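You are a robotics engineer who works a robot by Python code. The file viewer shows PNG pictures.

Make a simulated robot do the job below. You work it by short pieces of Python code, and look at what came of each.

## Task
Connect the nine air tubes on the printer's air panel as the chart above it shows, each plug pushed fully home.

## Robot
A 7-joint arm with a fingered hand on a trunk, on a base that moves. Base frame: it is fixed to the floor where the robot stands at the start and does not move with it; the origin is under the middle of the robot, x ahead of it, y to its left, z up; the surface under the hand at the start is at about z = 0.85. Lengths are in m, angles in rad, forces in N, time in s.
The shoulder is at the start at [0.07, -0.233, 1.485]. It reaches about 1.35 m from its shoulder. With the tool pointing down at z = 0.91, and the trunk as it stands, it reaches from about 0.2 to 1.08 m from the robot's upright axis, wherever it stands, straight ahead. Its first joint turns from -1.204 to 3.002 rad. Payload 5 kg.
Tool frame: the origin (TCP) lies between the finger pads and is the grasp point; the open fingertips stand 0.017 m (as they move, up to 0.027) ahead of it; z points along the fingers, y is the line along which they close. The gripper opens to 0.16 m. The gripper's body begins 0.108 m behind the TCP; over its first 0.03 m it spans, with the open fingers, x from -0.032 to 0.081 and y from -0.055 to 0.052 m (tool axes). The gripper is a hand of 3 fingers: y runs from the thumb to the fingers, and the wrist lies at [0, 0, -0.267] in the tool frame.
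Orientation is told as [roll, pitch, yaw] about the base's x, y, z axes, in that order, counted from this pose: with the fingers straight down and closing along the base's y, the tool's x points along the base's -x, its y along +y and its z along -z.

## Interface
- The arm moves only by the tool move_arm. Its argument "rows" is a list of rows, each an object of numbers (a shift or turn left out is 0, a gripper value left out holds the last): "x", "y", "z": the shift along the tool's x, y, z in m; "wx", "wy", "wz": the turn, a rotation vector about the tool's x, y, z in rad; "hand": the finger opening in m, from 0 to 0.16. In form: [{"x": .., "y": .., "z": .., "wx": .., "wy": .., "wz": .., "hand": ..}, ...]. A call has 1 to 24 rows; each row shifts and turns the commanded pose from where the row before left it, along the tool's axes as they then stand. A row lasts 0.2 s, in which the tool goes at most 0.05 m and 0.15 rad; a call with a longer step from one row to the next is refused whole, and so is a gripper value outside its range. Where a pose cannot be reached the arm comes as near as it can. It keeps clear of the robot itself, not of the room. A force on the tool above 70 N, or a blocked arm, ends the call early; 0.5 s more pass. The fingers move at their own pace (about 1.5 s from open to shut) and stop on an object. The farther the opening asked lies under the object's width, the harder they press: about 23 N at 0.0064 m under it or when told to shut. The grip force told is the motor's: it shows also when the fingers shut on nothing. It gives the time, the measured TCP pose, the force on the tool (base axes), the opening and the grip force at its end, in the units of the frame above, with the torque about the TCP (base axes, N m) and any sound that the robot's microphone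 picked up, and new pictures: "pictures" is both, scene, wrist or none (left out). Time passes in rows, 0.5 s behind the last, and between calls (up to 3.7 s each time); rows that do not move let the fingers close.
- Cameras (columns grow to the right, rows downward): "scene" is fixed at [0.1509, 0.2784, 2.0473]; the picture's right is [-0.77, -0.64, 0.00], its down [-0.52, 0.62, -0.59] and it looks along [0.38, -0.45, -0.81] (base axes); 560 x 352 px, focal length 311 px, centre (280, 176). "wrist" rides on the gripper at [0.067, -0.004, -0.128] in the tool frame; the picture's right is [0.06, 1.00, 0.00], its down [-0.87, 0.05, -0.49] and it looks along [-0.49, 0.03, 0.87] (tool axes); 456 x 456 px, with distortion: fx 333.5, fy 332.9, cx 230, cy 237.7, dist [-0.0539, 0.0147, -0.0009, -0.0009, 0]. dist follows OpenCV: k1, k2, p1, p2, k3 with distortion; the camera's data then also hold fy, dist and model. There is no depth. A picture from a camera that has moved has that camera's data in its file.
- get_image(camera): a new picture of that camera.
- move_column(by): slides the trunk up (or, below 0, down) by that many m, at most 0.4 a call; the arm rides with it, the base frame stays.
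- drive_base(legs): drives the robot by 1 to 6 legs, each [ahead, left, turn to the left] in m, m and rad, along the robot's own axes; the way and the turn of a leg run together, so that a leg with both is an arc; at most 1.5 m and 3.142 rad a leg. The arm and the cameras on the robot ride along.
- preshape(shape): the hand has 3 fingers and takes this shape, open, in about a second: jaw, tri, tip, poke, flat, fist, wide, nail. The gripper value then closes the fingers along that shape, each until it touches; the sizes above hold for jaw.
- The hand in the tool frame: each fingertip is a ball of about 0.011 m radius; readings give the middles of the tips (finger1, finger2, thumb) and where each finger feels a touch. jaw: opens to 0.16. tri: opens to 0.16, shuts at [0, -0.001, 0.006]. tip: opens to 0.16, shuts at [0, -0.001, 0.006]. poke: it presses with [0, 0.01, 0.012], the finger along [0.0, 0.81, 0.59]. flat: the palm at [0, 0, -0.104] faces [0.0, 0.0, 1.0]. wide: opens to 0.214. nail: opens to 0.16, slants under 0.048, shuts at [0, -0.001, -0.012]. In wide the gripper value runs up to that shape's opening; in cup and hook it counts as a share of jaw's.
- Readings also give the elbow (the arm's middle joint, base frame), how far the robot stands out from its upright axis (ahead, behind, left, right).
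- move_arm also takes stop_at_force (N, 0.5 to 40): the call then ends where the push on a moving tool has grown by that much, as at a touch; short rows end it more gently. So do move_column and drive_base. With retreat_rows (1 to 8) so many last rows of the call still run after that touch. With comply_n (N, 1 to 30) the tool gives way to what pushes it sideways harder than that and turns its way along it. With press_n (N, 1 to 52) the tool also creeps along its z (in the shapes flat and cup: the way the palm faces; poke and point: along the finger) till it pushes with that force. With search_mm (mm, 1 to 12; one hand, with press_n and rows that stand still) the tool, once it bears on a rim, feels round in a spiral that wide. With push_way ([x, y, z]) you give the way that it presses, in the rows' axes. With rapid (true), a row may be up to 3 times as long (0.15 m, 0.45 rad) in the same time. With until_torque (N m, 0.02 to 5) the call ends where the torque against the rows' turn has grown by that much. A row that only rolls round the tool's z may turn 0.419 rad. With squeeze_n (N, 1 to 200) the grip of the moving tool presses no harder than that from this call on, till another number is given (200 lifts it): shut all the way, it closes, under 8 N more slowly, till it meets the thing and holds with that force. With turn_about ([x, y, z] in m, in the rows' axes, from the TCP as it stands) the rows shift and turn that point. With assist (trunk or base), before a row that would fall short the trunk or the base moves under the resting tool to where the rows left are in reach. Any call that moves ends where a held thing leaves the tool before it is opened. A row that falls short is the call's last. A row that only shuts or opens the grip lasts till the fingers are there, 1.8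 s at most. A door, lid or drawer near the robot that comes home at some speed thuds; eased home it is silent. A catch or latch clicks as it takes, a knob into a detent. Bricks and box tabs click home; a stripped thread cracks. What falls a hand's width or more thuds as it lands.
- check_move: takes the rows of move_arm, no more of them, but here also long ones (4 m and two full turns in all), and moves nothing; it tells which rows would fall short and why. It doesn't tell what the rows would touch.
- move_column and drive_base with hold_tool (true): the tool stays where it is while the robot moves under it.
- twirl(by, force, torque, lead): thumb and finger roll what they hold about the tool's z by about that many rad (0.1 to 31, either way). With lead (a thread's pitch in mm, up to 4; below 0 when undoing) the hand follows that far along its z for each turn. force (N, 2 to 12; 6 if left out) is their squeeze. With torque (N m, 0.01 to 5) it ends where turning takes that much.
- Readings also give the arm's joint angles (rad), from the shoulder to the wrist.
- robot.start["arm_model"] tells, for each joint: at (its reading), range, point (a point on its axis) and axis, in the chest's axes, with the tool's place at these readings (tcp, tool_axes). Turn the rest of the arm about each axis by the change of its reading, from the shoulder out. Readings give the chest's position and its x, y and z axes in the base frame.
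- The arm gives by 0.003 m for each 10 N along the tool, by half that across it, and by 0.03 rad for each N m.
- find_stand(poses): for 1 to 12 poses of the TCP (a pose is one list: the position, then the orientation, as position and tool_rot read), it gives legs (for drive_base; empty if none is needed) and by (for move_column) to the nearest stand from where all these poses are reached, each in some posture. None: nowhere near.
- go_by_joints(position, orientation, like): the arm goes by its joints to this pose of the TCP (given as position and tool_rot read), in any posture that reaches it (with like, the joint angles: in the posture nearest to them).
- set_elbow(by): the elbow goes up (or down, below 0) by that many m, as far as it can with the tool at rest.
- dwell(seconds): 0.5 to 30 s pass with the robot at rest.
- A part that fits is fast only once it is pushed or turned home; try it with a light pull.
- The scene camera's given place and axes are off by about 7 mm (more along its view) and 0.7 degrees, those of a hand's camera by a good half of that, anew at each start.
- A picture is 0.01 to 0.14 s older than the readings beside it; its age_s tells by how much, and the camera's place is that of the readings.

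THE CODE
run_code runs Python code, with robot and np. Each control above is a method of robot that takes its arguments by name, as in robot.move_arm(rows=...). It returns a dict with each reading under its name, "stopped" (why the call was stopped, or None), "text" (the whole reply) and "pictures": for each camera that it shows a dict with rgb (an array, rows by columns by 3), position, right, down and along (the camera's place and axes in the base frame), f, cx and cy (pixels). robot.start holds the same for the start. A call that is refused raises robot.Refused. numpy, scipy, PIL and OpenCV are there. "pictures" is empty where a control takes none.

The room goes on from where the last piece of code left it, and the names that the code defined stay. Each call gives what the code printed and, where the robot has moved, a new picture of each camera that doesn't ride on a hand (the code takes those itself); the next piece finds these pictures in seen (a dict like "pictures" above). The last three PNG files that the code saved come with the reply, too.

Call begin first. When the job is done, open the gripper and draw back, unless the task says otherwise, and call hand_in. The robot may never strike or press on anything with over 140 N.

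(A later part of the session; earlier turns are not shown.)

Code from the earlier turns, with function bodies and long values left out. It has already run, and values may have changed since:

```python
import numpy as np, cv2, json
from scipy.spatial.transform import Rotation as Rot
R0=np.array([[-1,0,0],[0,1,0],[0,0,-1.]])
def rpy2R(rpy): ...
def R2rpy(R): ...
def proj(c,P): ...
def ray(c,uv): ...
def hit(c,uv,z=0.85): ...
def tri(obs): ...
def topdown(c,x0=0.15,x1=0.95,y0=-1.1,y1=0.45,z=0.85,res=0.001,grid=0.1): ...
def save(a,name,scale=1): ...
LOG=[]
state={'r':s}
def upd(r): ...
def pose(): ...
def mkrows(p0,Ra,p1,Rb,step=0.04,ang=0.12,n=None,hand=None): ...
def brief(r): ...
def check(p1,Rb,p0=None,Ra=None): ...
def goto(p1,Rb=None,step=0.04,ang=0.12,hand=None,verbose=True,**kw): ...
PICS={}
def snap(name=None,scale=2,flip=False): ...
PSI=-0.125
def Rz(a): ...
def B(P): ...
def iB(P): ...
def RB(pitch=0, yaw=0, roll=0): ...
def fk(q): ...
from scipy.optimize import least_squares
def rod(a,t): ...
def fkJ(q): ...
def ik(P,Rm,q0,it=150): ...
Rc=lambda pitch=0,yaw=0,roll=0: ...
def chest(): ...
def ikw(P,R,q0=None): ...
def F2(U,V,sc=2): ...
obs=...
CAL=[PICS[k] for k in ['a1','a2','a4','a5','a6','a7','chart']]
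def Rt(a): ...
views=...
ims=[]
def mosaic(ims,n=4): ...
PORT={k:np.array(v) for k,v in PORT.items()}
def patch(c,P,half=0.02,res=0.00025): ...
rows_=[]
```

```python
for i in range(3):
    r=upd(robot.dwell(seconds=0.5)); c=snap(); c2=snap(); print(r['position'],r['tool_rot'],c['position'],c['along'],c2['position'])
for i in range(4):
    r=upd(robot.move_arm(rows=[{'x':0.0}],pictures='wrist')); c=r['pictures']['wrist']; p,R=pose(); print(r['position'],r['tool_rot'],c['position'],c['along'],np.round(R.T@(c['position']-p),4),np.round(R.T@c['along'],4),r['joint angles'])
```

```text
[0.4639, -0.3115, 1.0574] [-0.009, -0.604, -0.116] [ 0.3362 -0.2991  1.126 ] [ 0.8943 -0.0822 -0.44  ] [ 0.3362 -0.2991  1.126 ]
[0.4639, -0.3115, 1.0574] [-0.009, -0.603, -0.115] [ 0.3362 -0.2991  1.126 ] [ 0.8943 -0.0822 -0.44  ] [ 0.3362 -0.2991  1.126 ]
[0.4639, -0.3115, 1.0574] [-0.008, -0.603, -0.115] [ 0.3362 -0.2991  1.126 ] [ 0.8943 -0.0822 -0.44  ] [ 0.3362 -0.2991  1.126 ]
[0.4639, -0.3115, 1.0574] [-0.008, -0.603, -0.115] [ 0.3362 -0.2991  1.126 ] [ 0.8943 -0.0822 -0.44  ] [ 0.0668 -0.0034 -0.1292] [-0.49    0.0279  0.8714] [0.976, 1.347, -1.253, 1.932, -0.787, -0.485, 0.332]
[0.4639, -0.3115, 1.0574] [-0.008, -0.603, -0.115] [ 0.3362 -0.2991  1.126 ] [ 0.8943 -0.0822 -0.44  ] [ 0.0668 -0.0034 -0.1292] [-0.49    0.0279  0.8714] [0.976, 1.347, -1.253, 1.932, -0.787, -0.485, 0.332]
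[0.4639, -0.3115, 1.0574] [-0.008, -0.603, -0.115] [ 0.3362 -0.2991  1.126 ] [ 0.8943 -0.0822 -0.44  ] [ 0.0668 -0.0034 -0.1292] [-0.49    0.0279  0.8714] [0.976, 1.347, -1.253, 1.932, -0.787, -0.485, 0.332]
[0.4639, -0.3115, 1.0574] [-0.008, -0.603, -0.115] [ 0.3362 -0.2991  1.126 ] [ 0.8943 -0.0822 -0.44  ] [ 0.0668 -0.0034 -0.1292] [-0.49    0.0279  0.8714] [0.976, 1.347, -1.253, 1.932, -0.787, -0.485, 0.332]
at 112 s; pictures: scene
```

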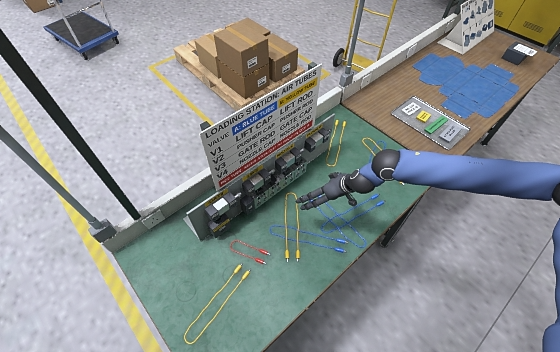

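```python
RES=0.00025
def ring_template(kind):
    g=np.arange(-0.0125,0.0125+RES/2,RES); rr=np.hypot(*np.meshgrid(g,g))
    t=np.ones_like(rr); t[(rr>0.0078)&(rr<0.0103)]=0
    if kind=='V': t[rr<0.0034]=0
    t=cv2.GaussianBlur(t.astype(np.float32),(0,0),2.5)
    m=(rr<0.0118)
    if kind!='V': m&=(rr>0.0050)
    return t,m.astype(np.float32)
TM={'V':ring_template('V'),'D':ring_template('D')}
def findport(c,k,P=None,half=0.026):
    if P is None: P=PORT[k]
    pa=patch(c,P,half,RES).astype(np.float32).mean(2)
    t,m=TM['V' if k[0]=='V' else 'D']
    t0=(t-(t*m).sum()/m.sum())*m
    num=cv2.matchTemplate(pa,t0.astype(np.float32),cv2.TM_CCORR)
    s1=cv2.matchTemplate(pa,m,cv2.TM_CCORR); s2=cv2.matchTemplate(pa*pa,m,cv2.TM_CCORR)
    ncc=num/np.sqrt(np.maximum(s2-s1*s1/m.sum(),1e-3)*(t0**2).sum())
    i,j=np.unravel_index(ncc.argmax(),ncc.shape)
    if min(i,j)<1 or i>=ncc.shape[0]-1 or j>=ncc.shape[1]-1: return None,0,None
    di=0.5*(ncc[i-1,j]-ncc[i+1,j])/(ncc[i-1,j]-2*ncc[i,j]+ncc[i+1,j]); dj=0.5*(ncc[i,j-1]-ncc[i,j+1])/(ncc[i,j-1]-2*ncc[i,j]+ncc[i,j+1])
    c0=(ncc.shape[0]-1)/2
    Q=P+np.array([0,-(j+dj-c0)*RES,-(i+di-c0)*RES])
    return proj(c,B(Q))[0],ncc[i,j],Q
PORT['OUT']=np.array([0.686,0.088,0.898])
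OB=[]
for i,c in enumerate(CAL):
    out=[]
    for k in PORT:
        uv=proj(c,B(PORT[k]))[0]
        if 20<uv[0]<436 and 20<uv[1]<430 and (B(PORT[k])-c['position'])@c['along']>0.05:
            uv,sc,Q=findport(c,k,half=0.02)
            if uv is not None and sc>(0.85 if k[0]=='V' else 0.6): OB.append((i,k,uv,sc)); out.append('%s:%.2f'%(k,sc))
    print(i,*out)
keys=list(PORT)
def camR(c): return np.stack([c['right'],c['down'],c['along']],1)
def mkcam(c,pos,Rm):
    d=dict(c); d['position']=pos; d['right'],d['down'],d['along']=Rm.T; return d
nomR=Rot.from_matrix([c['pose'][1].T@camR(c) for c in CAL]).mean().as_matrix(); nomP=np.mean([c['pose'][1].T@(c['position']-c['pose'][0]) for c in CAL],0)
print(nomP,np.std([c['pose'][1].T@(c['position']-c['pose'][0]) for c in CAL],0),np.std([Rot.from_matrix(nomR.T@c['pose'][1].T@camR(c)).as_rotvec() for c in CAL],0))
def resid(x):
    hp=nomP+x[:3]; hR=nomR@Rot.from_rotvec(x[3:6]).as_matrix(); Ps=x[6:6+54].reshape(-1,3); d=x[60:].reshape(-1,6)
    res=[];cams=[]
    for c,e in zip(CAL,d):
        p=c['pose'][0]+e[:3]; R=Rot.from_rotvec(e[3:]).as_matrix()@c['pose'][1]
        cams.append(mkcam(c,p+R@hp,R@hR))
        res+=list(e[:3]/0.0008)+list(e[3:]/0.003)
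        res+=list((p+R@nomP-c['position'])/0.0008)+list(Rot.from_matrix(R@nomR@camR(c).T).as_rotvec()/0.003)
    for i,k,uv,sc in OB:
        res+=list((proj(cams[i],B(Ps[keys.index(k)]))[0]-uv)/(0.15 if k[0]=='V' else 0.3))
    res+=list(x[:3]/0.004)+list(x[3:6]/0.007)
    return np.array(res)
x0=np.r_[np.zeros(6),np.array([PORT[k] for k in keys]).ravel(),np.zeros(6*len(CAL))]
sol=least_squares(resid,x0,loss='soft_l1',x_scale=0.001,max_nfev=30)
x=sol.x; print('hand-eye',np.round(x[:6],4)); 
cov=np.linalg.inv(sol.jac.T@sol.jac); print('sd',np.round(np.sqrt(np.diag(cov))[:9],4))
for k,Pp in zip(keys,x[6:60].reshape(-1,3)): print(k,np.round(Pp,4))
rr=resid(x); n=len(CAL)*12; print(np.round(rr[:n].reshape(-1,12).std(0),2), np.abs(rr[n:-6]).mean(), np.abs(rr[n:-6]).max())
```

```text
0 PC:0.82 PR:0.88 V4A:0.96 V4B:0.97
1 NR:0.84 PC:0.89 PR:0.88 V2B:0.96 V3A:0.97 V3B:0.97 V4A:0.96 V4B:0.97
2 LR:0.86 NC:0.83 NR:0.89 V1A:0.97 V1B:0.97 V2A:0.97 V2B:0.98 V3A:0.97 V3B:0.97 V4A:0.96 V4B:0.97
3 P:0.77 LC:0.82 LR:0.82 NC:0.85 V1A:0.97 V1B:0.97 V2A:0.96 V2B:0.97 V3A:0.98 V3B:0.97 V4A:0.97 V4B:0.97
4 OUT:0.80 P:0.75 GR:0.84 LC:0.81 LR:0.88 V1A:0.97 V1B:0.97 V2A:0.97 V2B:0.97 V3A:0.96
5 OUT:0.81 P:0.78 GC:0.84 GR:0.82 V1A:0.96
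6 P:0.76 GR:0.70 LC:0.71 LR:0.72 NC:0.77 NR:0.79 PC:0.75 V1A:0.95 V1B:0.94 V2A:0.95 V2B:0.94 V3A:0.95 V3B:0.96 V4A:0.96 V4B:0.95
7 OUT:0.85 P:0.81 GC:0.71 GR:0.74
8 OUT:0.77 P:0.74 GC:0.81 GR:0.76 V1A:0.95 V1B:0.93
9 OUT:0.71 P:0.78 GR:0.84 LC:0.75 LR:0.77 V1A:0.94 V1B:0.95 V2A:0.94 V2B:0.93 V3A:0.93
10 P:0.84 LC:0.68 LR:0.74 V1A:0.98 V1B:0.98 V2A:0.97 V2B:0.97
11 P:0.82 LC:0.81 LR:0.82 NC:0.83 V1A:0.98 V1B:0.97 V2A:0.97 V2B:0.97 V3A:0.94 V3B:0.92 V4A:0.94 V4B:0.92
12 P:0.80 LR:0.79 NC:0.87 NR:0.86 PC:0.78 V1A:0.98 V1B:0.98 V2A:0.97 V2B:0.97 V3A:0.96 V3B:0.96 V4A:0.96 V4B:0.95
13 OUT:0.76 P:0.82 GC:0.73 GR:0.80 LC:0.83 LR:0.83 NC:0.83 V1A:0.96 V1B:0.96 V2A:0.97 V2B:0.98 V3A:0.98 V3B:0.97 V4A:0.98
14 P:0.79 LC:0.83 LR:0.87 NC:0.84 V1A:0.95 V1B:0.95 V2A:0.97 V2B:0.98 V3A:0.98 V3B:0.98 V4A:0.97 V4B:0.97
15 NC:0.73 V1B:0.98 V2A:0.98 V2B:0.98 V3A:0.98 V3B:0.97 V4A:0.96
16 NR:0.75 V3A:0.97 V3B:0.97 V4A:0.97 V4B:0.97
17 NC:0.80 NR:0.87 V1A:0.93 V1B:0.94 V2A:0.94 V2B:0.95 V3A:0.94 V3B:0.95 V4A:0.94 V4B:0.93
18 PC:0.87 PR:0.81 V3A:0.93 V3B:0.92 V4A:0.94 V4B:0.94
19 NC:0.79 NR:0.85 PC:0.90 PR:0.86 V2A:0.94 V2B:0.94 V3A:0.96 V3B:0.96 V4A:0.96 V4B:0.97
20 P:0.77 LR:0.78 NC:0.86 NR:0.84 PC:0.87 V1A:0.96 V1B:0.96 V2A:0.96 V2B:0.96 V3A:0.96 V3B:0.95 V4A:0.96 V4B:0.95
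[ 0.06666058 -0.00409233 -0.12732013] [0.00075854 0.00086386 0.00095086] [0.00106634 0.00163037 0.00131983]
hand-eye [ 0.0023  0.0019 -0.0054 -0.0001 -0.004  -0.0003]
sd [0.0005 0.0006 0.0009 0.0017 0.0012 0.0011 0.0008 0.0007 0.0011]
OUT [0.686  0.0898 0.898 ]
P [ 0.6841 -0.0523  0.8984]
GC [0.6863 0.1012 1.0162]
GR [0.6852 0.0191 1.0164]
LC [ 0.684  -0.0689  1.0163]
LR [ 0.6828 -0.1511  1.0165]
NC [ 0.6816 -0.2391  1.0165]
NR [ 0.6806 -0.3211  1.0166]
PC [ 0.6794 -0.4091  1.0167]
PR [ 0.6782 -0.491   1.0168]
V1A [ 0.6832 -0.0954  0.8991]
V1B [ 0.6827 -0.1334  0.8991]
V2A [ 0.6822 -0.1714  0.8991]
V2B [ 0.6817 -0.2094  0.8992]
V3A [ 0.6812 -0.2473  0.8992]
V3B [ 0.6807 -0.2853  0.8993]
V4A [ 0.6802 -0.3233  0.8993]
V4B [ 0.6797 -0.3613  0.8993]
[0.55 0.6  0.58 0.32 0.36 0.41 0.62 0.56 0.82 0.4  0.26 0.32] 0.2010396279290133 1.377344182518338
at 112 s; pictures: none, as the robot has not moved
```

```python
HP=nomP+x[:3]; HR=nomR@Rot.from_rotvec(x[3:6]).as_matrix()
PW={k:B(Pp) for k,Pp in zip(keys,x[6:60].reshape(-1,3))}
Aa=np.array([iB(v) for v in PW.values()]); sl=np.polyfit(Aa[:,1],Aa[:,0],1)[0]
PSI=PSI-sl; print('PSI',PSI)
PORT={k:iB(v) for k,v in PW.items()}
for k in PORT: print(k,np.round(PORT[k],4))
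def fixcam(c):
    p,R=c['pose']; Rc_=camR(c)@nomR.T; Rm=Rot.from_matrix([R,Rc_]).mean().as_matrix()
    pm=0.5*(p+c['position']-Rm@nomP)
    d=mkcam(c,pm+Rm@HP,Rm@HR); d['tool']=(pm,Rm); return d
def snap(name=None,scale=2,flip=True):
    c=robot.get_image(camera='wrist')['pictures']['wrist']; c['pose']=pose(); c=fixcam(c)
    if name:
        PICS[name]=c; save(c['rgb'][::-1,::-1].copy() if flip else c['rgb'],name+'.png',scale)
    return c
def rect(c,X0,X1,Y0,Y1,z=0.857,res=0.0005,grid=0.05,lab=True):
    xs=np.arange(X1,X0,-res); ys=np.arange(Y1,Y0,-res); X,Y=np.meshgrid(xs,ys,indexing='ij')
    Q=np.stack([X.ravel(),Y.ravel(),np.full(X.size,z)],1)@Rz(PSI).T
    uv=proj(c,Q); d=Q-c['position']; dz=d@c['along']; bad=(dz<0.02)|(np.linalg.norm(d,axis=1)>1.7*dz); uv[bad]=-10
    uv=uv.reshape(X.shape+(2,)).astype(np.float32)
    o=cv2.remap(c['rgb'],uv[...,0],uv[...,1],cv2.INTER_CUBIC)
    if grid: drawgrid(o,X0,X1,Y0,Y1,res,grid)
    return o
def drawgrid(o,X0,X1,Y0,Y1,res,grid):
    for xx in np.arange(np.ceil(X0/grid)*grid,X1,grid):
        rr=int(round((X1-xx)/res)); cv2.putText(o,'%.2f'%xx,(2,rr+4),0,0.4,(255,255,255),1)
        for yy in np.arange(np.ceil(Y0/grid)*grid,Y1,grid): cv2.circle(o,(int(round((Y1-yy)/res)),rr),1,(255,255,255),-1)
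    for yy in np.arange(np.ceil(Y0/grid)*grid,Y1,grid):
        cv2.putText(o,'%.2f'%yy,(int(round((Y1-yy)/res))-15,12),0,0.4,(255,255,255),1)
r=goto(B([0.55,-0.32,0.95]),RB(0.0)); c1=snap('p1')
r=goto(B([0.55,-0.32,0.91]),RB(-0.35)); c2=snap('p2')
save(np.hstack([rect(c,0.50,0.62,-0.38,-0.26,res=0.0002,grid=0.01) for c in (c1,c2)]),'pl.png')
```

```text
PSI -0.1386682151929249
OUT [0.6847 0.0992 0.898 ]
P [ 0.6847 -0.0429  0.8984]
GC [0.6848 0.1106 1.0162]
GR [0.6849 0.0284 1.0164]
LC [ 0.6849 -0.0595  1.0163]
LR [ 0.6848 -0.1417  1.0165]
NC [ 0.6848 -0.2297  1.0165]
NR [ 0.6849 -0.3118  1.0166]
PC [ 0.6849 -0.3998  1.0167]
PR [ 0.6849 -0.4817  1.0168]
V1A [ 0.6845 -0.086   0.8991]
V1B [ 0.6845 -0.124   0.8991]
V2A [ 0.6845 -0.162   0.8991]
V2B [ 0.6845 -0.2     0.8992]
V3A [ 0.6846 -0.238   0.8992]
V3B [ 0.6845 -0.276   0.8993]
V4A [ 0.6846 -0.314   0.8993]
V4B [ 0.6846 -0.3519  0.8993]
p [0.5009, -0.3902, 0.9489] rpy [0.009, -0.005, -0.141] F [-0.4, 1.1, -0.1] T [-0.03, 0.02, -0.03] gap 0.1583 grip 0.1 stop None
p [0.5005, -0.3945, 0.9114] rpy [-0.001, 0.355, -0.146] F [-0.2, 0.6, 0.5] T [-0.02, 0.01, -0.03] gap 0.1583 grip 0.0 stop None
at 116 s; pictures: scene, p1.png, p2.png, pl.png
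```

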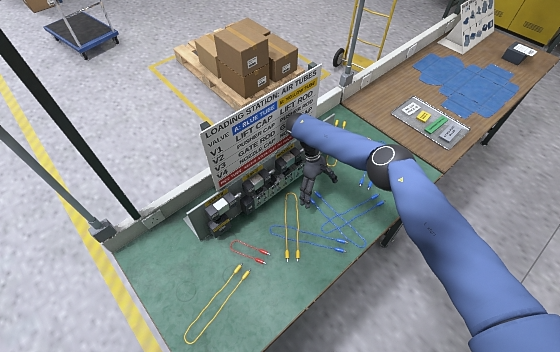

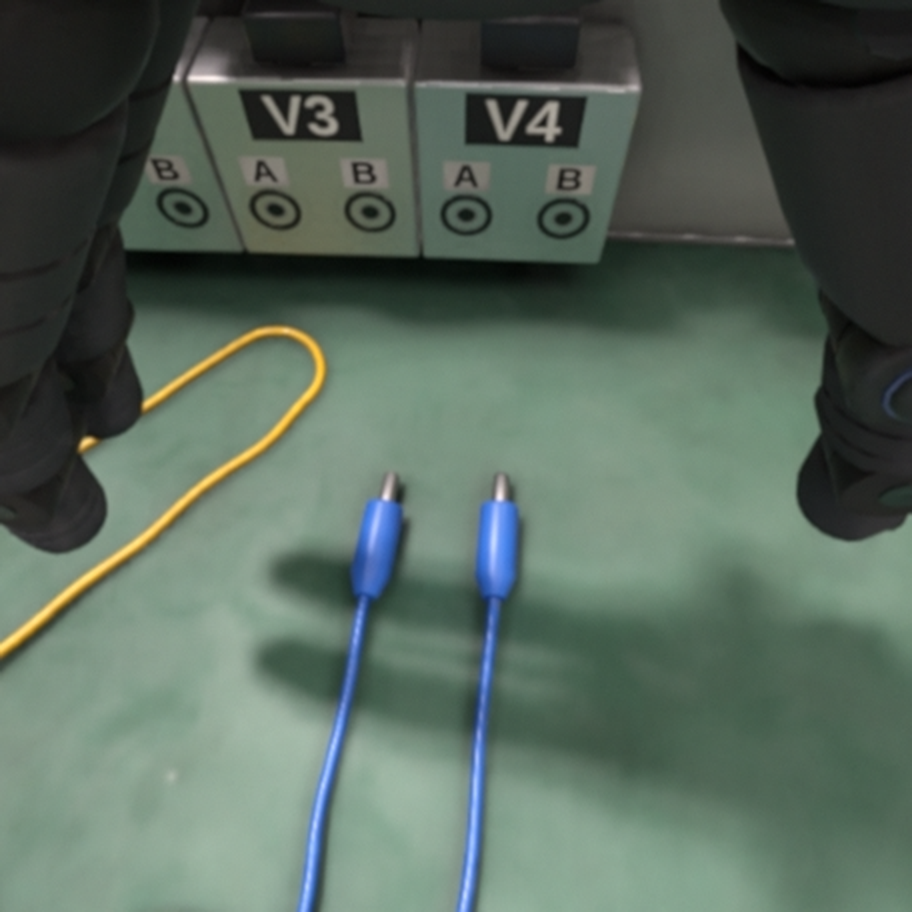

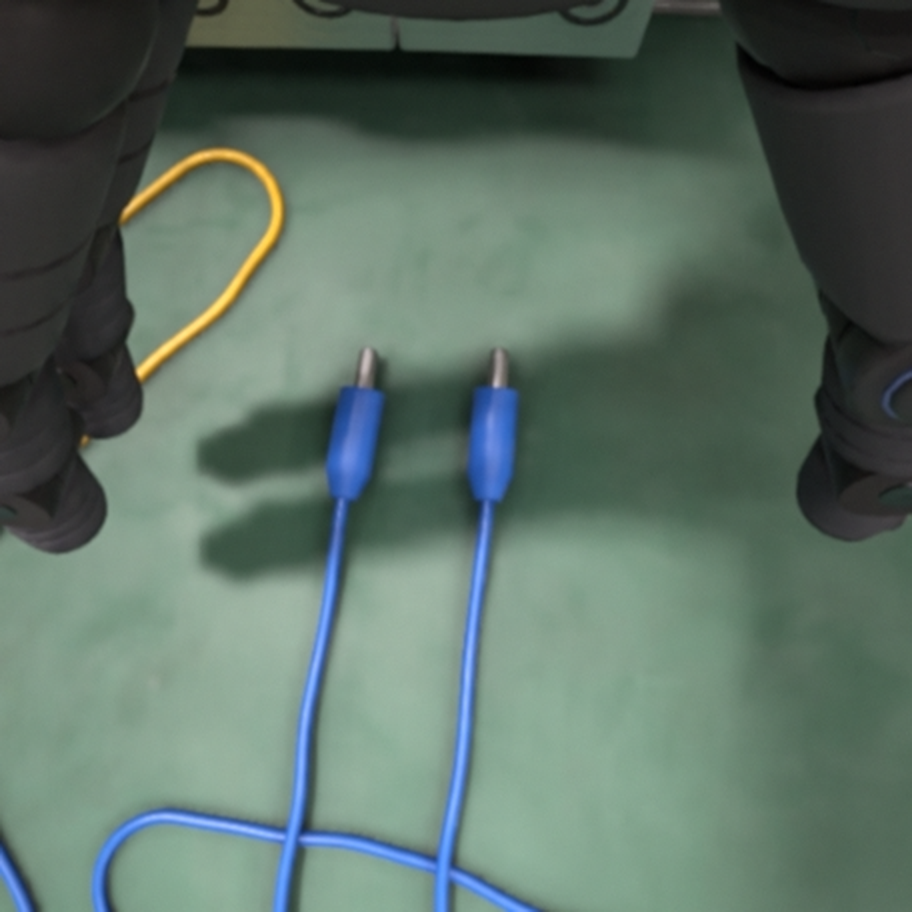

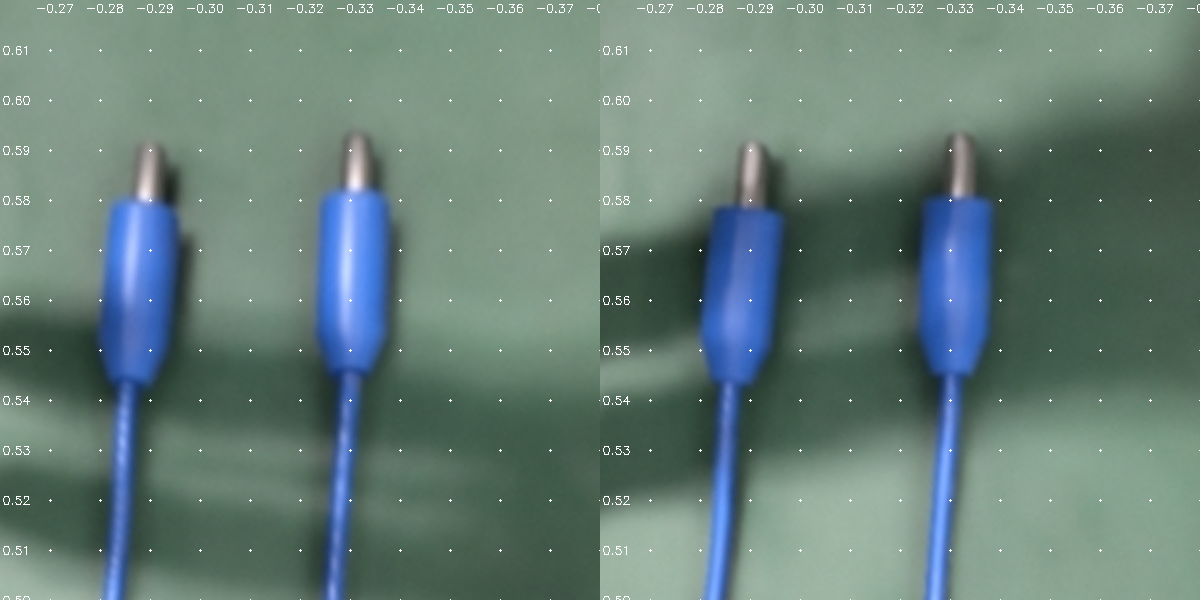

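```python
EST={'p':pose()[0],'R':pose()[1],'n':1,'last':None}
def apply_rows(p,R,rows):
    p=p.copy();R=R.copy()
    for w in rows:
        p=p+R@np.array([w.get('x',0),w.get('y',0),w.get('z',0)]); R=R@Rot.from_rotvec([w.get('wx',0),w.get('wy',0),w.get('wz',0)]).as_matrix()
    return p,R
def resync():
    EST['p'],EST['R']=pose(); EST['n']=1
def short(r): return [str(k)+': '+str(v) for k,v in r.items() if 'reach' in k or 'short' in k]
KNOWN={'stopped','text','clock','position','tool_rot','force','wrist_torque','finger_gap','grip_force','shape','fingertips','joint angles','elbow','trunk travel left (down, up)','robot x, y, heading','stands out','chest position','chest axes','pictures',"joints allow a turn about the tool's z of"}
def extra(r): return {k:v for k,v in r.items() if k not in KNOWN}
def brief(r):
    return 'B %s F %s T %s gap %s grip %s stop %s %s'%(np.round(iB(r['position']),4),np.round(iB(r['force']),1),np.round(iB(r['wrist_torque']),2),r['finger_gap'],r['grip_force'],r['stopped'],extra(r))
def mv(rows,**kw):
    pp,Rp=apply_rows(EST['p'],EST['R'],rows)
    r=upd(robot.move_arm(rows=rows,**kw)); p,R=pose()
    LOG.append(r)
    dv=Rot.from_matrix(R@Rp.T).as_rotvec(); EST['last']=(p-pp,dv)
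    if r['stopped'] or short(r) or 'press_n' in kw or 'comply_n' in kw or np.linalg.norm(p-pp)>0.006 or np.linalg.norm(dv)>0.03: resync()
    else:
        moved=np.linalg.norm(pp-EST['p'])>1e-4
        g=max(0.25,1/(EST['n']+1)) if moved and np.linalg.norm(r['force'])<4 else 0
        EST['n']+=1 if moved else 0
        EST['p']=pp+g*(p-pp); EST['R']=Rot.from_rotvec(g*dv).as_matrix()@Rp
    return r
def goto(p1,Rb=None,step=0.04,ang=0.12,hand=None,verbose=True,**kw):
    if Rb is None: Rb=EST['R']
    rows=mkrows(EST['p'],EST['R'],p1,Rb,step,ang,hand=hand)
    for i in range(0,len(rows),24):
        r=mv(rows[i:i+24],**kw)
        if r['stopped'] or short(r): break
    if verbose or r['stopped'] or short(r): print(brief(r))
    return r
def shift(dB,**kw): return goto(EST['p']+B(dB),**kw)
def grip(g,**kw):
    r=mv([{'hand':g}],**kw); return r
# plug model: s measured backward from the front shoulder
BODY=[(0,0.007),(0.026,0.007),(0.035,0.0045)]; STEM=[(0,0.00275),(-0.011,0.00275),(-0.014,0.0017)]
TH=np.linspace(0,2*np.pi,40,endpoint=False)
def hull(c,S,d,prof):
    a=np.cross(d,[0.1,0.2,1]); a/=np.linalg.norm(a); b=np.cross(d,a)
    ring=np.outer(np.cos(TH),a)+np.outer(np.sin(TH),b)
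    uv=proj(c,np.vstack([S-s_*d+r_*ring for s_,r_ in prof]))
    return uv[cv2.convexHull(uv.astype(np.float32),returnPoints=False)[:,0]]
def sdist(poly,pts):
    e=np.roll(poly,-1,0)-poly; L=np.linalg.norm(e,axis=1); k=L>1e-6; e=e[k]/L[k,None]; q=poly[k]
    n=np.stack([e[:,1],-e[:,0]],1); 
    if ((q.mean(0)-q[0])@n[0])>0: n=-n
    return (pts@n.T-(q*n).sum(1)).max(1)
def colness(rgb,col):
    f=rgb.astype(np.float32); R_,G_,B_=f[...,0],f[...,1],f[...,2]
    if col=='b': return B_-0.5*(R_+G_)-0.5*np.abs(G_-R_)*0
    if col=='y': return R_-B_
    if col=='r': return R_-G_
from scipy.special import erf
from scipy.ndimage import map_coordinates
def edgepts(c,S,d,col,rng=4):
    poly=hull(c,S,d,BODY); cl=cv2.GaussianBlur(colness(c['rgb'],col),(0,0),0.6)
    e=np.roll(poly,-1,0)-poly; L=np.linalg.norm(e,axis=1); cum=np.r_[0,np.cumsum(L)]
    ts=np.arange(0,cum[-1],1.5); idx=np.searchsorted(cum,ts,side='right')-1
    P=poly[idx]+e[idx]*((ts-cum[idx])/L[idx])[:,None]; n=np.stack([e[idx,1],-e[idx,0]],1)/L[idx,None]
    n*=np.sign(((P-poly.mean(0))*n).sum(1))[:,None]
    o=np.arange(-rng-1.5,rng+1.6,0.25); out=[]
    for p_,n_ in zip(P,n):
        q=p_+o[:,None]*n_; v=map_coordinates(cl,[q[:,1],q[:,0]],order=3,prefilter=False)
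        g=-np.gradient(v); i=g[6:-6].argmax()+6
        if v[max(i-10,0)]<25 or v[min(i+10,len(v)-1)]>0.4*v[max(i-10,0)] or g[i]<g[i-1] or g[i]<g[i+1]: continue
        t=o[i]+0.25*0.5*(g[i-1]-g[i+1])/(g[i-1]-2*g[i]+g[i+1]-1e-9)
        out.append(p_+t*n_)
    return np.array(out)
def dirv(yaw,pit=0): return np.array([np.cos(yaw)*np.cos(pit),np.sin(yaw)*np.cos(pit),np.sin(pit)])
def overlay(c,S,d,pts=None,half=55,sc=5,more=()):
    ce=proj(c,S-0.01*d)[0]; x0,y0=int(ce[0])-half,int(ce[1])-half
    M=np.array([[sc,0,-x0*sc],[0,sc,-y0*sc]],np.float32)
    o=cv2.warpAffine(c['rgb'],M,(2*half*sc,2*half*sc),flags=cv2.INTER_CUBIC)
    f=lambda uv:((uv-[x0,y0])*sc*16).astype(np.int32)
    for prof in (BODY,STEM): cv2.polylines(o,[f(hull(c,S,d,prof))],True,(255,255,255),1,cv2.LINE_AA,4)
    if pts is not None:
        for q in f(pts): cv2.circle(o,tuple(int(t) for t in q),16,(255,0,255),-1,cv2.LINE_AA,4)
    for Pm in more: cv2.circle(o,tuple(int(t) for t in f(proj(c,Pm))[0]),48,(0,255,0),1,cv2.LINE_AA,4)
    return o[::-1,::-1].copy()
ZT=0.849
def fit_table(cs,SB,yaw,col,freez=False):
    x=np.array([SB[0],SB[1],ZT+0.007,yaw,0,0]); x0=x.copy()
    for rng in (7,4,3,2):
        pts=[edgepts(c,B(x[:3]),B(dirv(x[3],x[4])),col,rng) for c in cs]
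        def f(x):
            return np.r_[np.concatenate([sdist(hull(c,B(x[:3]),B(dirv(x[3],x[4])),BODY),p_)-x[5] for c,p_ in zip(cs,pts)]),(x[2]-x0[2])/(0.02 if freez else 0.0001),x[4]/(0.3 if freez else 0.003),x[5]]
        so=least_squares(f,x,loss='soft_l1',f_scale=0.4,x_scale=[.001,.001,.001,.03,.03,1],diff_step=None); x=so.x
    return x,pts,np.sqrt(np.mean(so.fun**2))
ov=[]
for SB,yaw in [((0.579,-0.289),-0.1),((0.581,-0.331),-0.03)]:
    xx,pts,e=fit_table([c1,c2],SB,yaw,'b',True); print(np.round(xx,4),e,[len(p_) for p_ in pts])
    ov+=[overlay(c,B(xx[:3]),B(dirv(xx[3],xx[4])),p_,half=48,sc=4) for c,p_ in zip([c1,c2],pts)]
save(np.hstack(ov),'ov.png')
```

```text
[ 0.5783 -0.2896  0.8579 -0.1418  0.227  -0.1802] 0.47294088540316126 [83, 95]
[ 0.58   -0.3313  0.8566 -0.0339  0.0646 -0.4508] 0.4947774782932235 [81, 95]
at 116 s; pictures: ov.png
```

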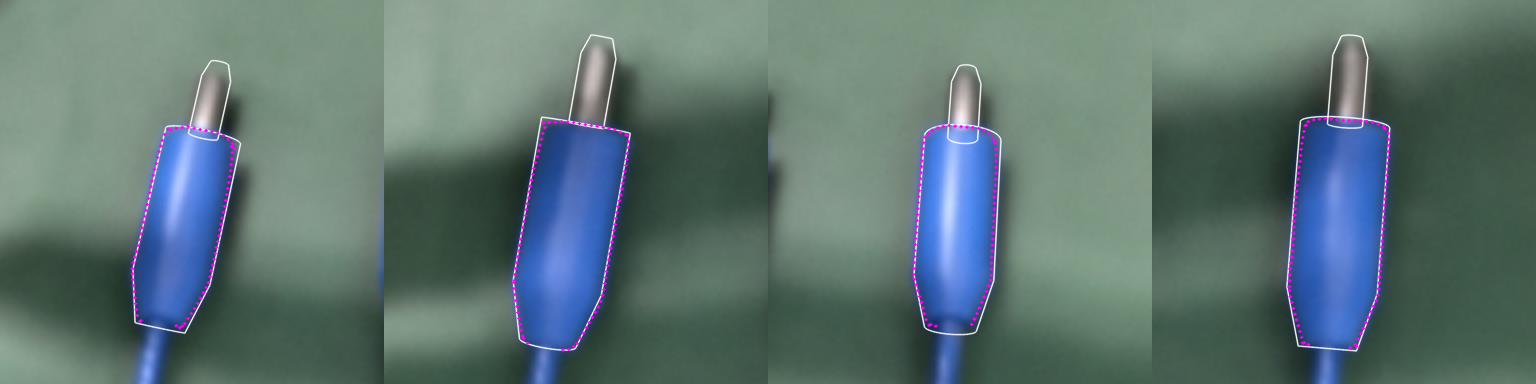

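```python
r=goto(B([0.52,-0.36,0.95]),RB(0.0))
r=goto(B([0.54,-0.34,0.89]),RB(0.0,1.57)); c3=snap()
r=goto(B([0.54,-0.34,0.89]),RB(0.5,1.57)); c4=snap('p4')
print(r['joint angles'],EST['last'])
cs=[c1,c2,c3,c4]
def fitdims(SB,yaw):
    global BODY
    x=np.r_[SB[0],SB[1],0.856,yaw,0,0.007,0.026,0.035,0.0045,np.zeros(8)]
    for rng in (5,3,2):
        mk=lambda x:[(0,x[5]),(x[6],x[5]),(x[7],x[8])]
        pts=[edgepts(c,B(x[:3]),B(dirv(x[3],x[4])),'b',rng) for c in cs]
        def f(x):
            return np.r_[np.concatenate([sdist(hull(c,B(x[:3]),B(dirv(x[3],x[4])),mk(x))+x[9+2*i:11+2*i],p_) for i,(c,p_) in enumerate(zip(cs,pts))]),x[9:]*0.5]
        so=least_squares(f,x,loss='soft_l1',f_scale=0.4,x_scale=np.r_[[.001]*3,.03,.03,[.001]*4,[1]*8]); x=so.x
    return x,pts
xx,pts=fitdims((0.580,-0.331),-0.03); print(np.round(xx,4))
ov=[overlay(c,B(xx[:3]),B(dirv(xx[3],xx[4])),p_,half=64,sc=6) for c,p_ in zip(cs[2:],pts[2:])]
save(np.hstack(ov),'ov.png')
```

```text
B [ 0.5179 -0.3577  0.9512] F [-0.1  0.3  0.1] T [-0.04  0.02 -0.01] gap 0.1583 grip 0.1 stop None {}
B [ 0.5401 -0.3398  0.8913] F [-0.  -0.4 -0.5] T [-0.01  0.01  0.02] gap 0.1583 grip 0.1 stop None {}
B [ 0.5408 -0.3413  0.891 ] F [-0.8 -0.   0.3] T [-0.01 -0.    0.01] gap 0.1583 grip 0.2 stop None {}
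[1.374, 0.913, -2.093, 0.878, -0.859, 0.799, -1.412] (array([ 0.00057972, -0.00142259,  0.001     ]), array([ 0.00050907, -0.00361338,  0.00174875]))
[ 0.5788 -0.3319  0.8561 -0.0359 -0.0046  0.0069  0.026   0.034   0.0039
  1.3719  0.9214  0.6388  0.8239  1.1062 -0.1265  1.0855  0.4714]
at 123 s; pictures: scene, p4.png, ov.png
```

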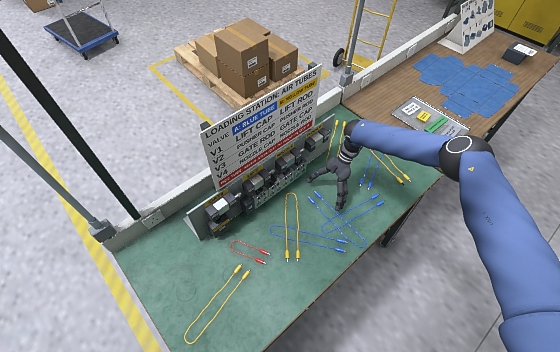

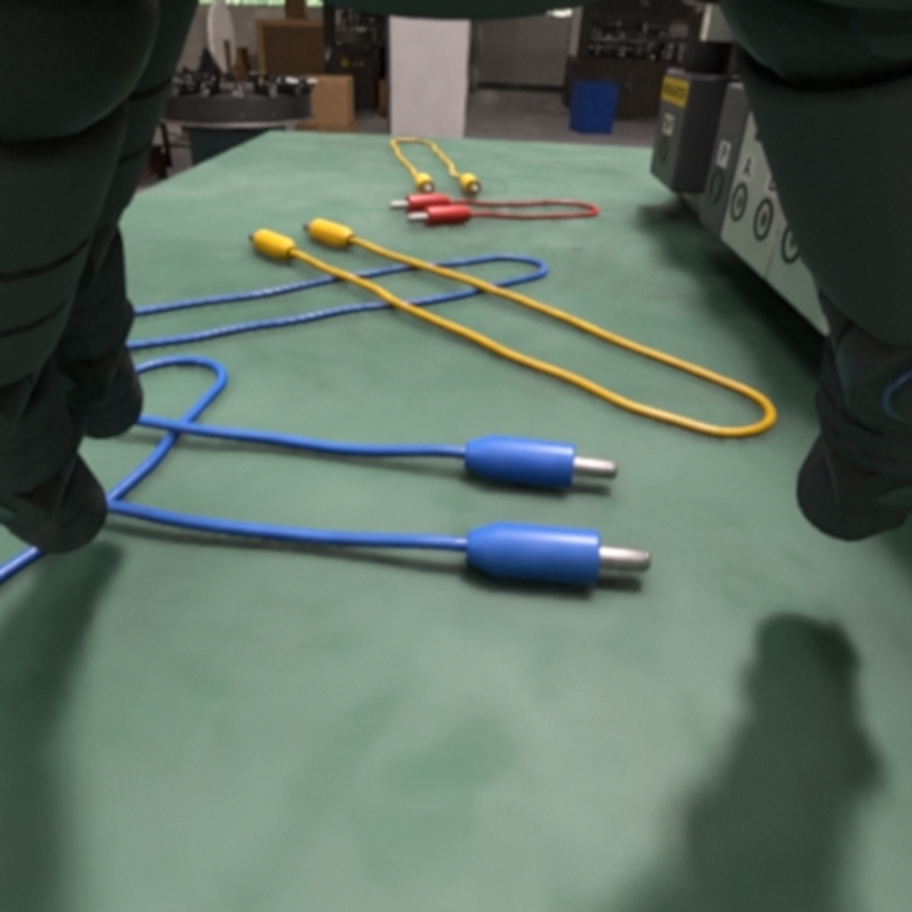

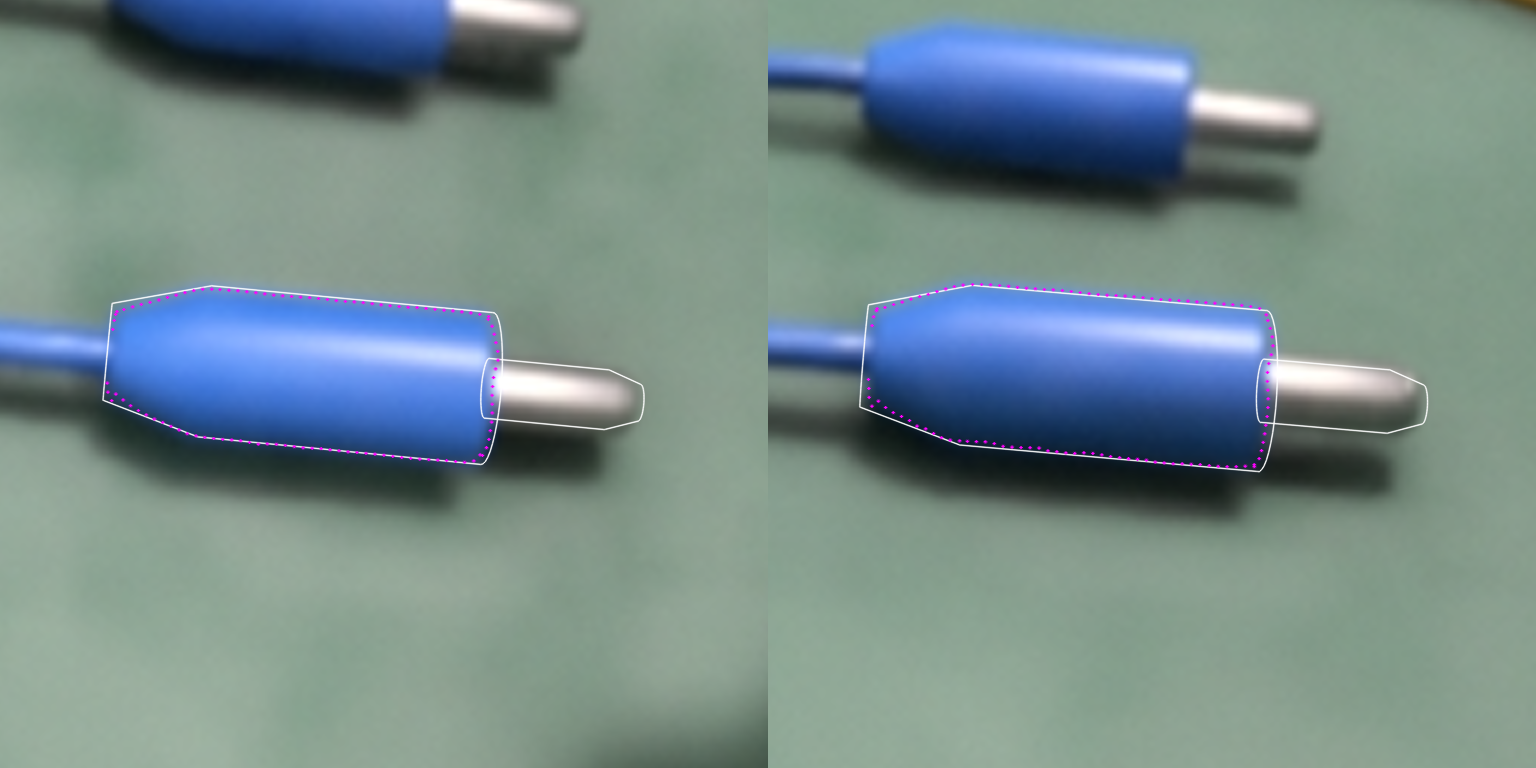

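```python
BODY=[(0,0.0069),(0.026,0.0069),(0.034,0.004)]; STEM=[(0,0.0025),(-0.012,0.0025),(-0.014,0.0016)]
r=goto(B([0.52,-0.40,0.96]),RB(0.0,1.57),verbose=False)
r=goto(B([0.52,-0.48,0.96]),RB(0.0,0))
r=grip(0.022); print(r['fingertips'],r['finger_gap'])
c=snap('f1')
def toolcam(c): return mkcam(c,HP,HR)
def rect_tool(c,xp):
    ys=np.arange(0.08,-0.08,-0.0002); zs=np.arange(-0.07,0.03,0.0002); Z,Y=np.meshgrid(zs,ys,indexing='ij')
    uv=proj(toolcam(c),np.stack([np.full(Z.size,xp),Y.ravel(),Z.ravel()],1)).reshape(Z.shape+(2,)).astype(np.float32)
    o=cv2.remap(c['rgb'],uv[...,0],uv[...,1],cv2.INTER_CUBIC); o=np.clip(255*(o/255.)**0.6,0,255).astype(np.uint8)
    for a in range(0,800,50):
        for b in range(0,500,50): cv2.circle(o,(a,b),1,(255,255,255),-1)
    for t in state['r']['fingertips']:
        if abs(t[0]-xp)<0.005: cv2.circle(o,(int((0.08-t[1])/0.0002),int((t[2]+0.07)/0.0002)),55,(255,0,0),1)
    return o
save(np.hstack([rect_tool(c,0.015),rect_tool(c,0.0)]),'ft.png')
```

```text
B [ 0.5206 -0.4798  0.9608] F [-0.8 -0.8 -0.8] T [-0.01  0.01  0.02] gap 0.1583 grip 0.0 stop None {}
[[0.0146, 0.0201, 0.0062], [-0.0149, 0.0204, 0.0059], [-0.0011, -0.0232, 0.0042]] 0.0225
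at 130 s; pictures: scene, f1.png, ft.png
```

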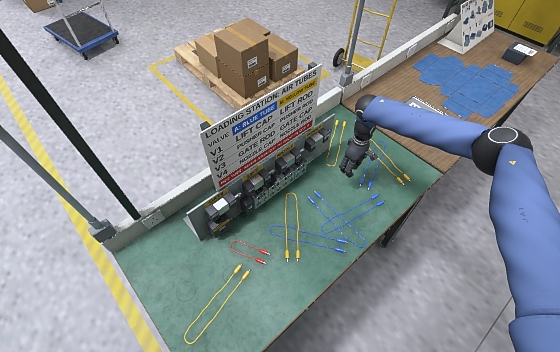

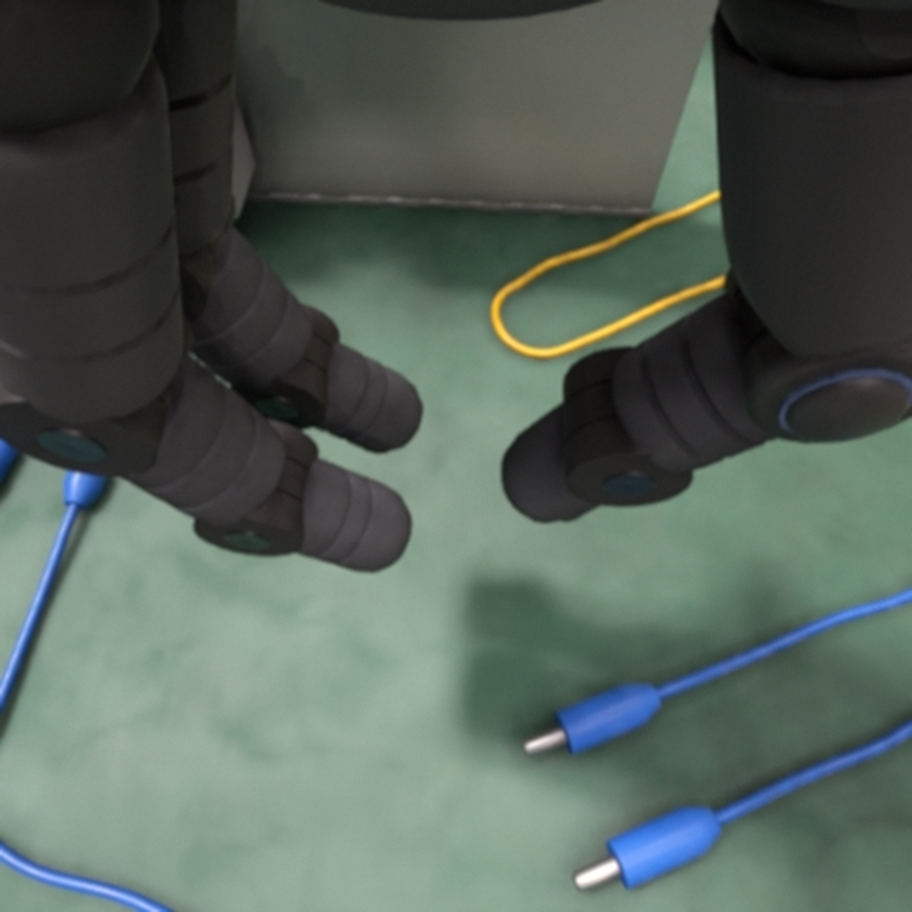

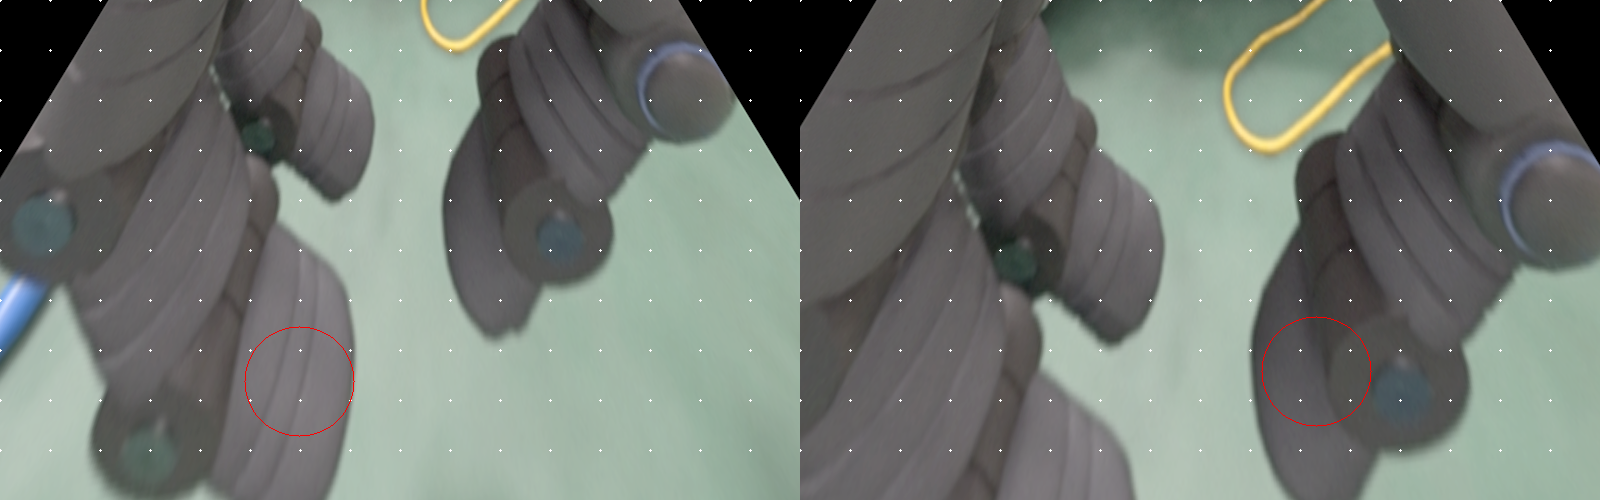

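```python
def grasp_pose(SB,yaw,theta=0.14,delta=0.10,sf=0.013,lat=0.0,roll=0.0):
    # tool pose so that the front finger's ball is sf behind the plug's shoulder
    R=Rz(PSI+yaw)@Rot.from_euler('x',roll).as_matrix()@Rot.from_euler('y',-theta).as_matrix()@Rz(delta)@R0
    d=B(dirv(yaw)); l=B(dirv(yaw+np.pi/2))
    ff=R@np.array([-0.015,0.0165,0.006]); th=R@np.array([0,-0.0195,0.0045]); rf=R@np.array([0.015,0.0165,0.006])
    S=B([SB[0],SB[1],0])
    p=S+d*(-sf-ff@d)+l*(lat-0.5*(ff+th)@l)
    p[2]=ZT+0.011-min(ff[2],th[2],rf[2])
    return p,R
p,R=grasp_pose((0.578,-0.2895),-0.1)
r=goto(p+[0,0,0.08],R,hand=0.026)
r=goto(p+[0,0,0.025],R)
c=snap('g1')
xx,pts,e=fit_table([c],(0.578,-0.2895),-0.1,'b'); print(np.round(xx,4),e)
save(overlay(c,B(xx[:3]),B(dirv(xx[3],xx[4])),pts[0]),'ov.png')
print(iB(c['tool'][0]),iB(EST['p']),iB(p))
```

```text
B [ 0.5524 -0.2864  0.9477] F [-0.7 -0.2  0.5] T [0.05 0.01 0.01] gap 0.0262 grip 0.0 stop None {}
B [ 0.5523 -0.2862  0.8943] F [-0.1  0.6  0.1] T [-0.01 -0.02 -0.01] gap 0.0262 grip 0.0 stop None {}
[ 5.780e-01 -2.894e-01  8.560e-01 -9.980e-02 -0.000e+00 -1.000e-04] 0.26602171393596286
[ 0.55195234 -0.28699552  0.89412591] [ 0.55148356 -0.28610228  0.89351539] [ 0.55122391 -0.28606594  0.86825385]
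at 133 s; pictures: scene, g1.png, ov.png
```

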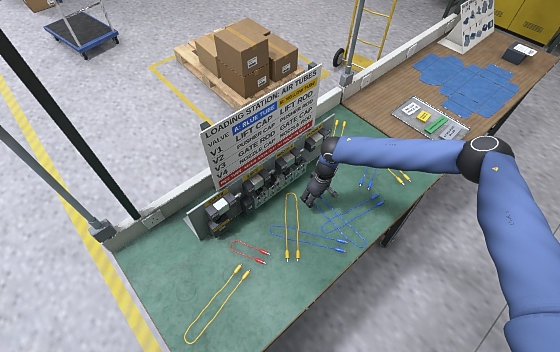

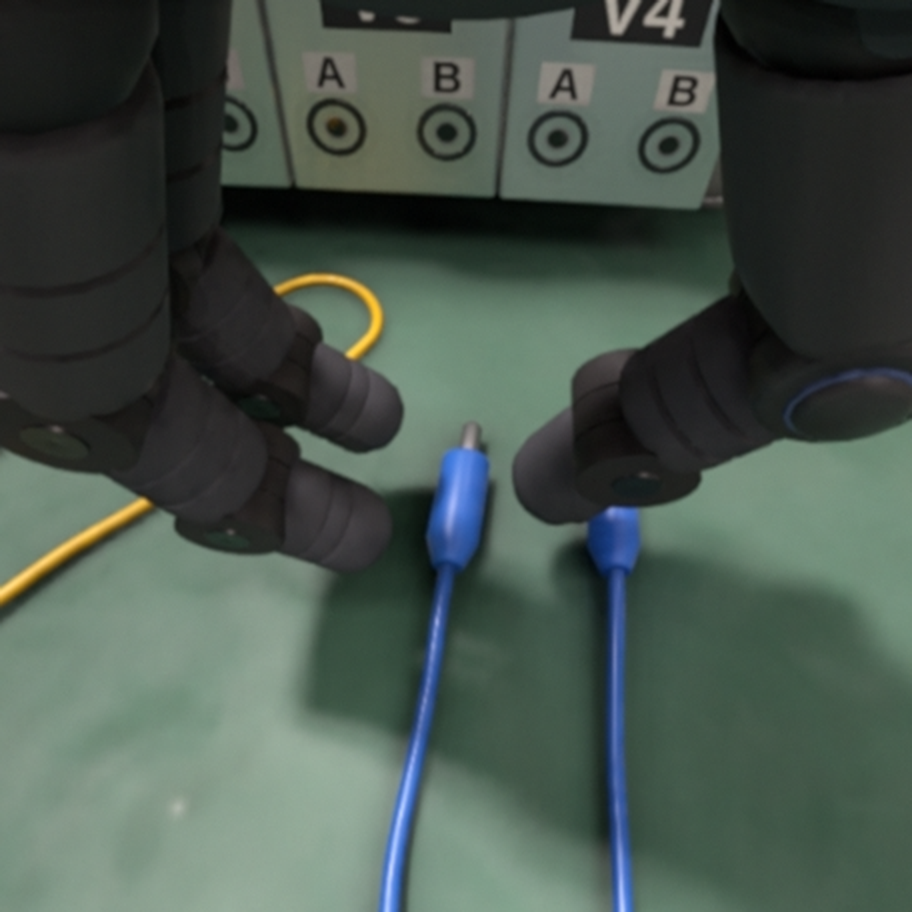

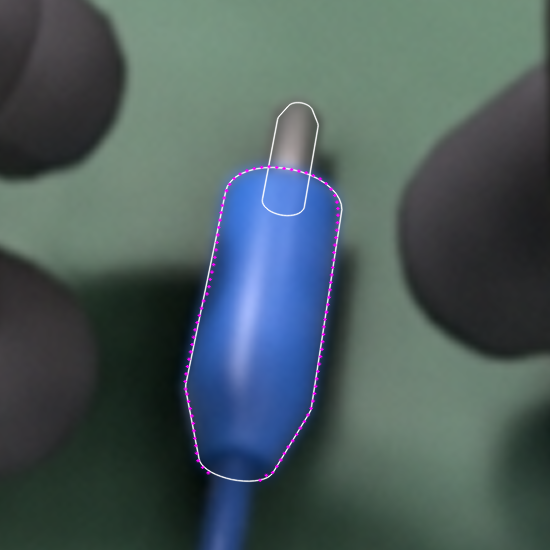

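```python
r=goto(p+[0,0,0.006],R,step=0.01,stop_at_force=3)
r=goto(p+[0,0,-0.004],R,step=0.001,stop_at_force=2)
print(r['text'])
c=snap('g2')
```

```text
B [ 0.5513 -0.286   0.874 ] F [0.5 0.5 0. ] T [ 0.06  0.02 -0.01] gap 0.0262 grip 0.0 stop None {}
B [ 0.5509 -0.2852  0.8717] F [0.3 0.1 0.4] T [ 0.01  0.01 -0.02] gap 0.0265 grip 0.0 stop stopped in row 6: the force on the tool changed by as much as was asked; the commanded pose now lies on the row's line, as far along as the tool got {'touch': [[0.0212, 0.0207, 0.0183], None, None], 'stopped in row 6': "the force on the tool changed by as much as was asked; the commanded pose now lies on the row's line, as far along as the tool got"}
clock: 135.4
position: [0.5062, -0.3586, 0.8717]
tool_rot: [-0.01, -0.141, -0.138]
force: [0.3, 0.1, 0.4]
wrist_torque: [0.01, 0.01, -0.02]
finger_gap: 0.0265
grip_force: 0.0
shape: jaw
fingertips: [[0.0145, 0.0235, 0.0058], [-0.0153, 0.0248, 0.0063], [-0.0003, -0.0252, 0.0048]]
touch: [[0.0212, 0.0207, 0.0183], -, -]
joint angles: [1.326, 0.984, -1.845, 1.328, -0.946, -0.087, 0.363]
elbow: [0.0812, -0.4012, 1.4408]
joints allow a turn about the tool's z of: [2.793, -3.665]
trunk travel left (down, up): [-0.921, 0.019]
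robot x, y, heading: [-0.2292, 0.3192, -0.128]
stands out: [0.841, 0.28, 0.28, 0.776]
chest position: [-0.221, 0.313, 1.531]
chest axes: [[0.9922, -0.1245, -0.0043], [0.1245, 0.9922, 0.0057], [0.0035, -0.0062, 1.0]]
stopped in row 6: the force on the tool changed by as much as was asked; the commanded pose now lies on the row's line, as far along as the tool got
at 135 s; pictures: scene, g2.png
```

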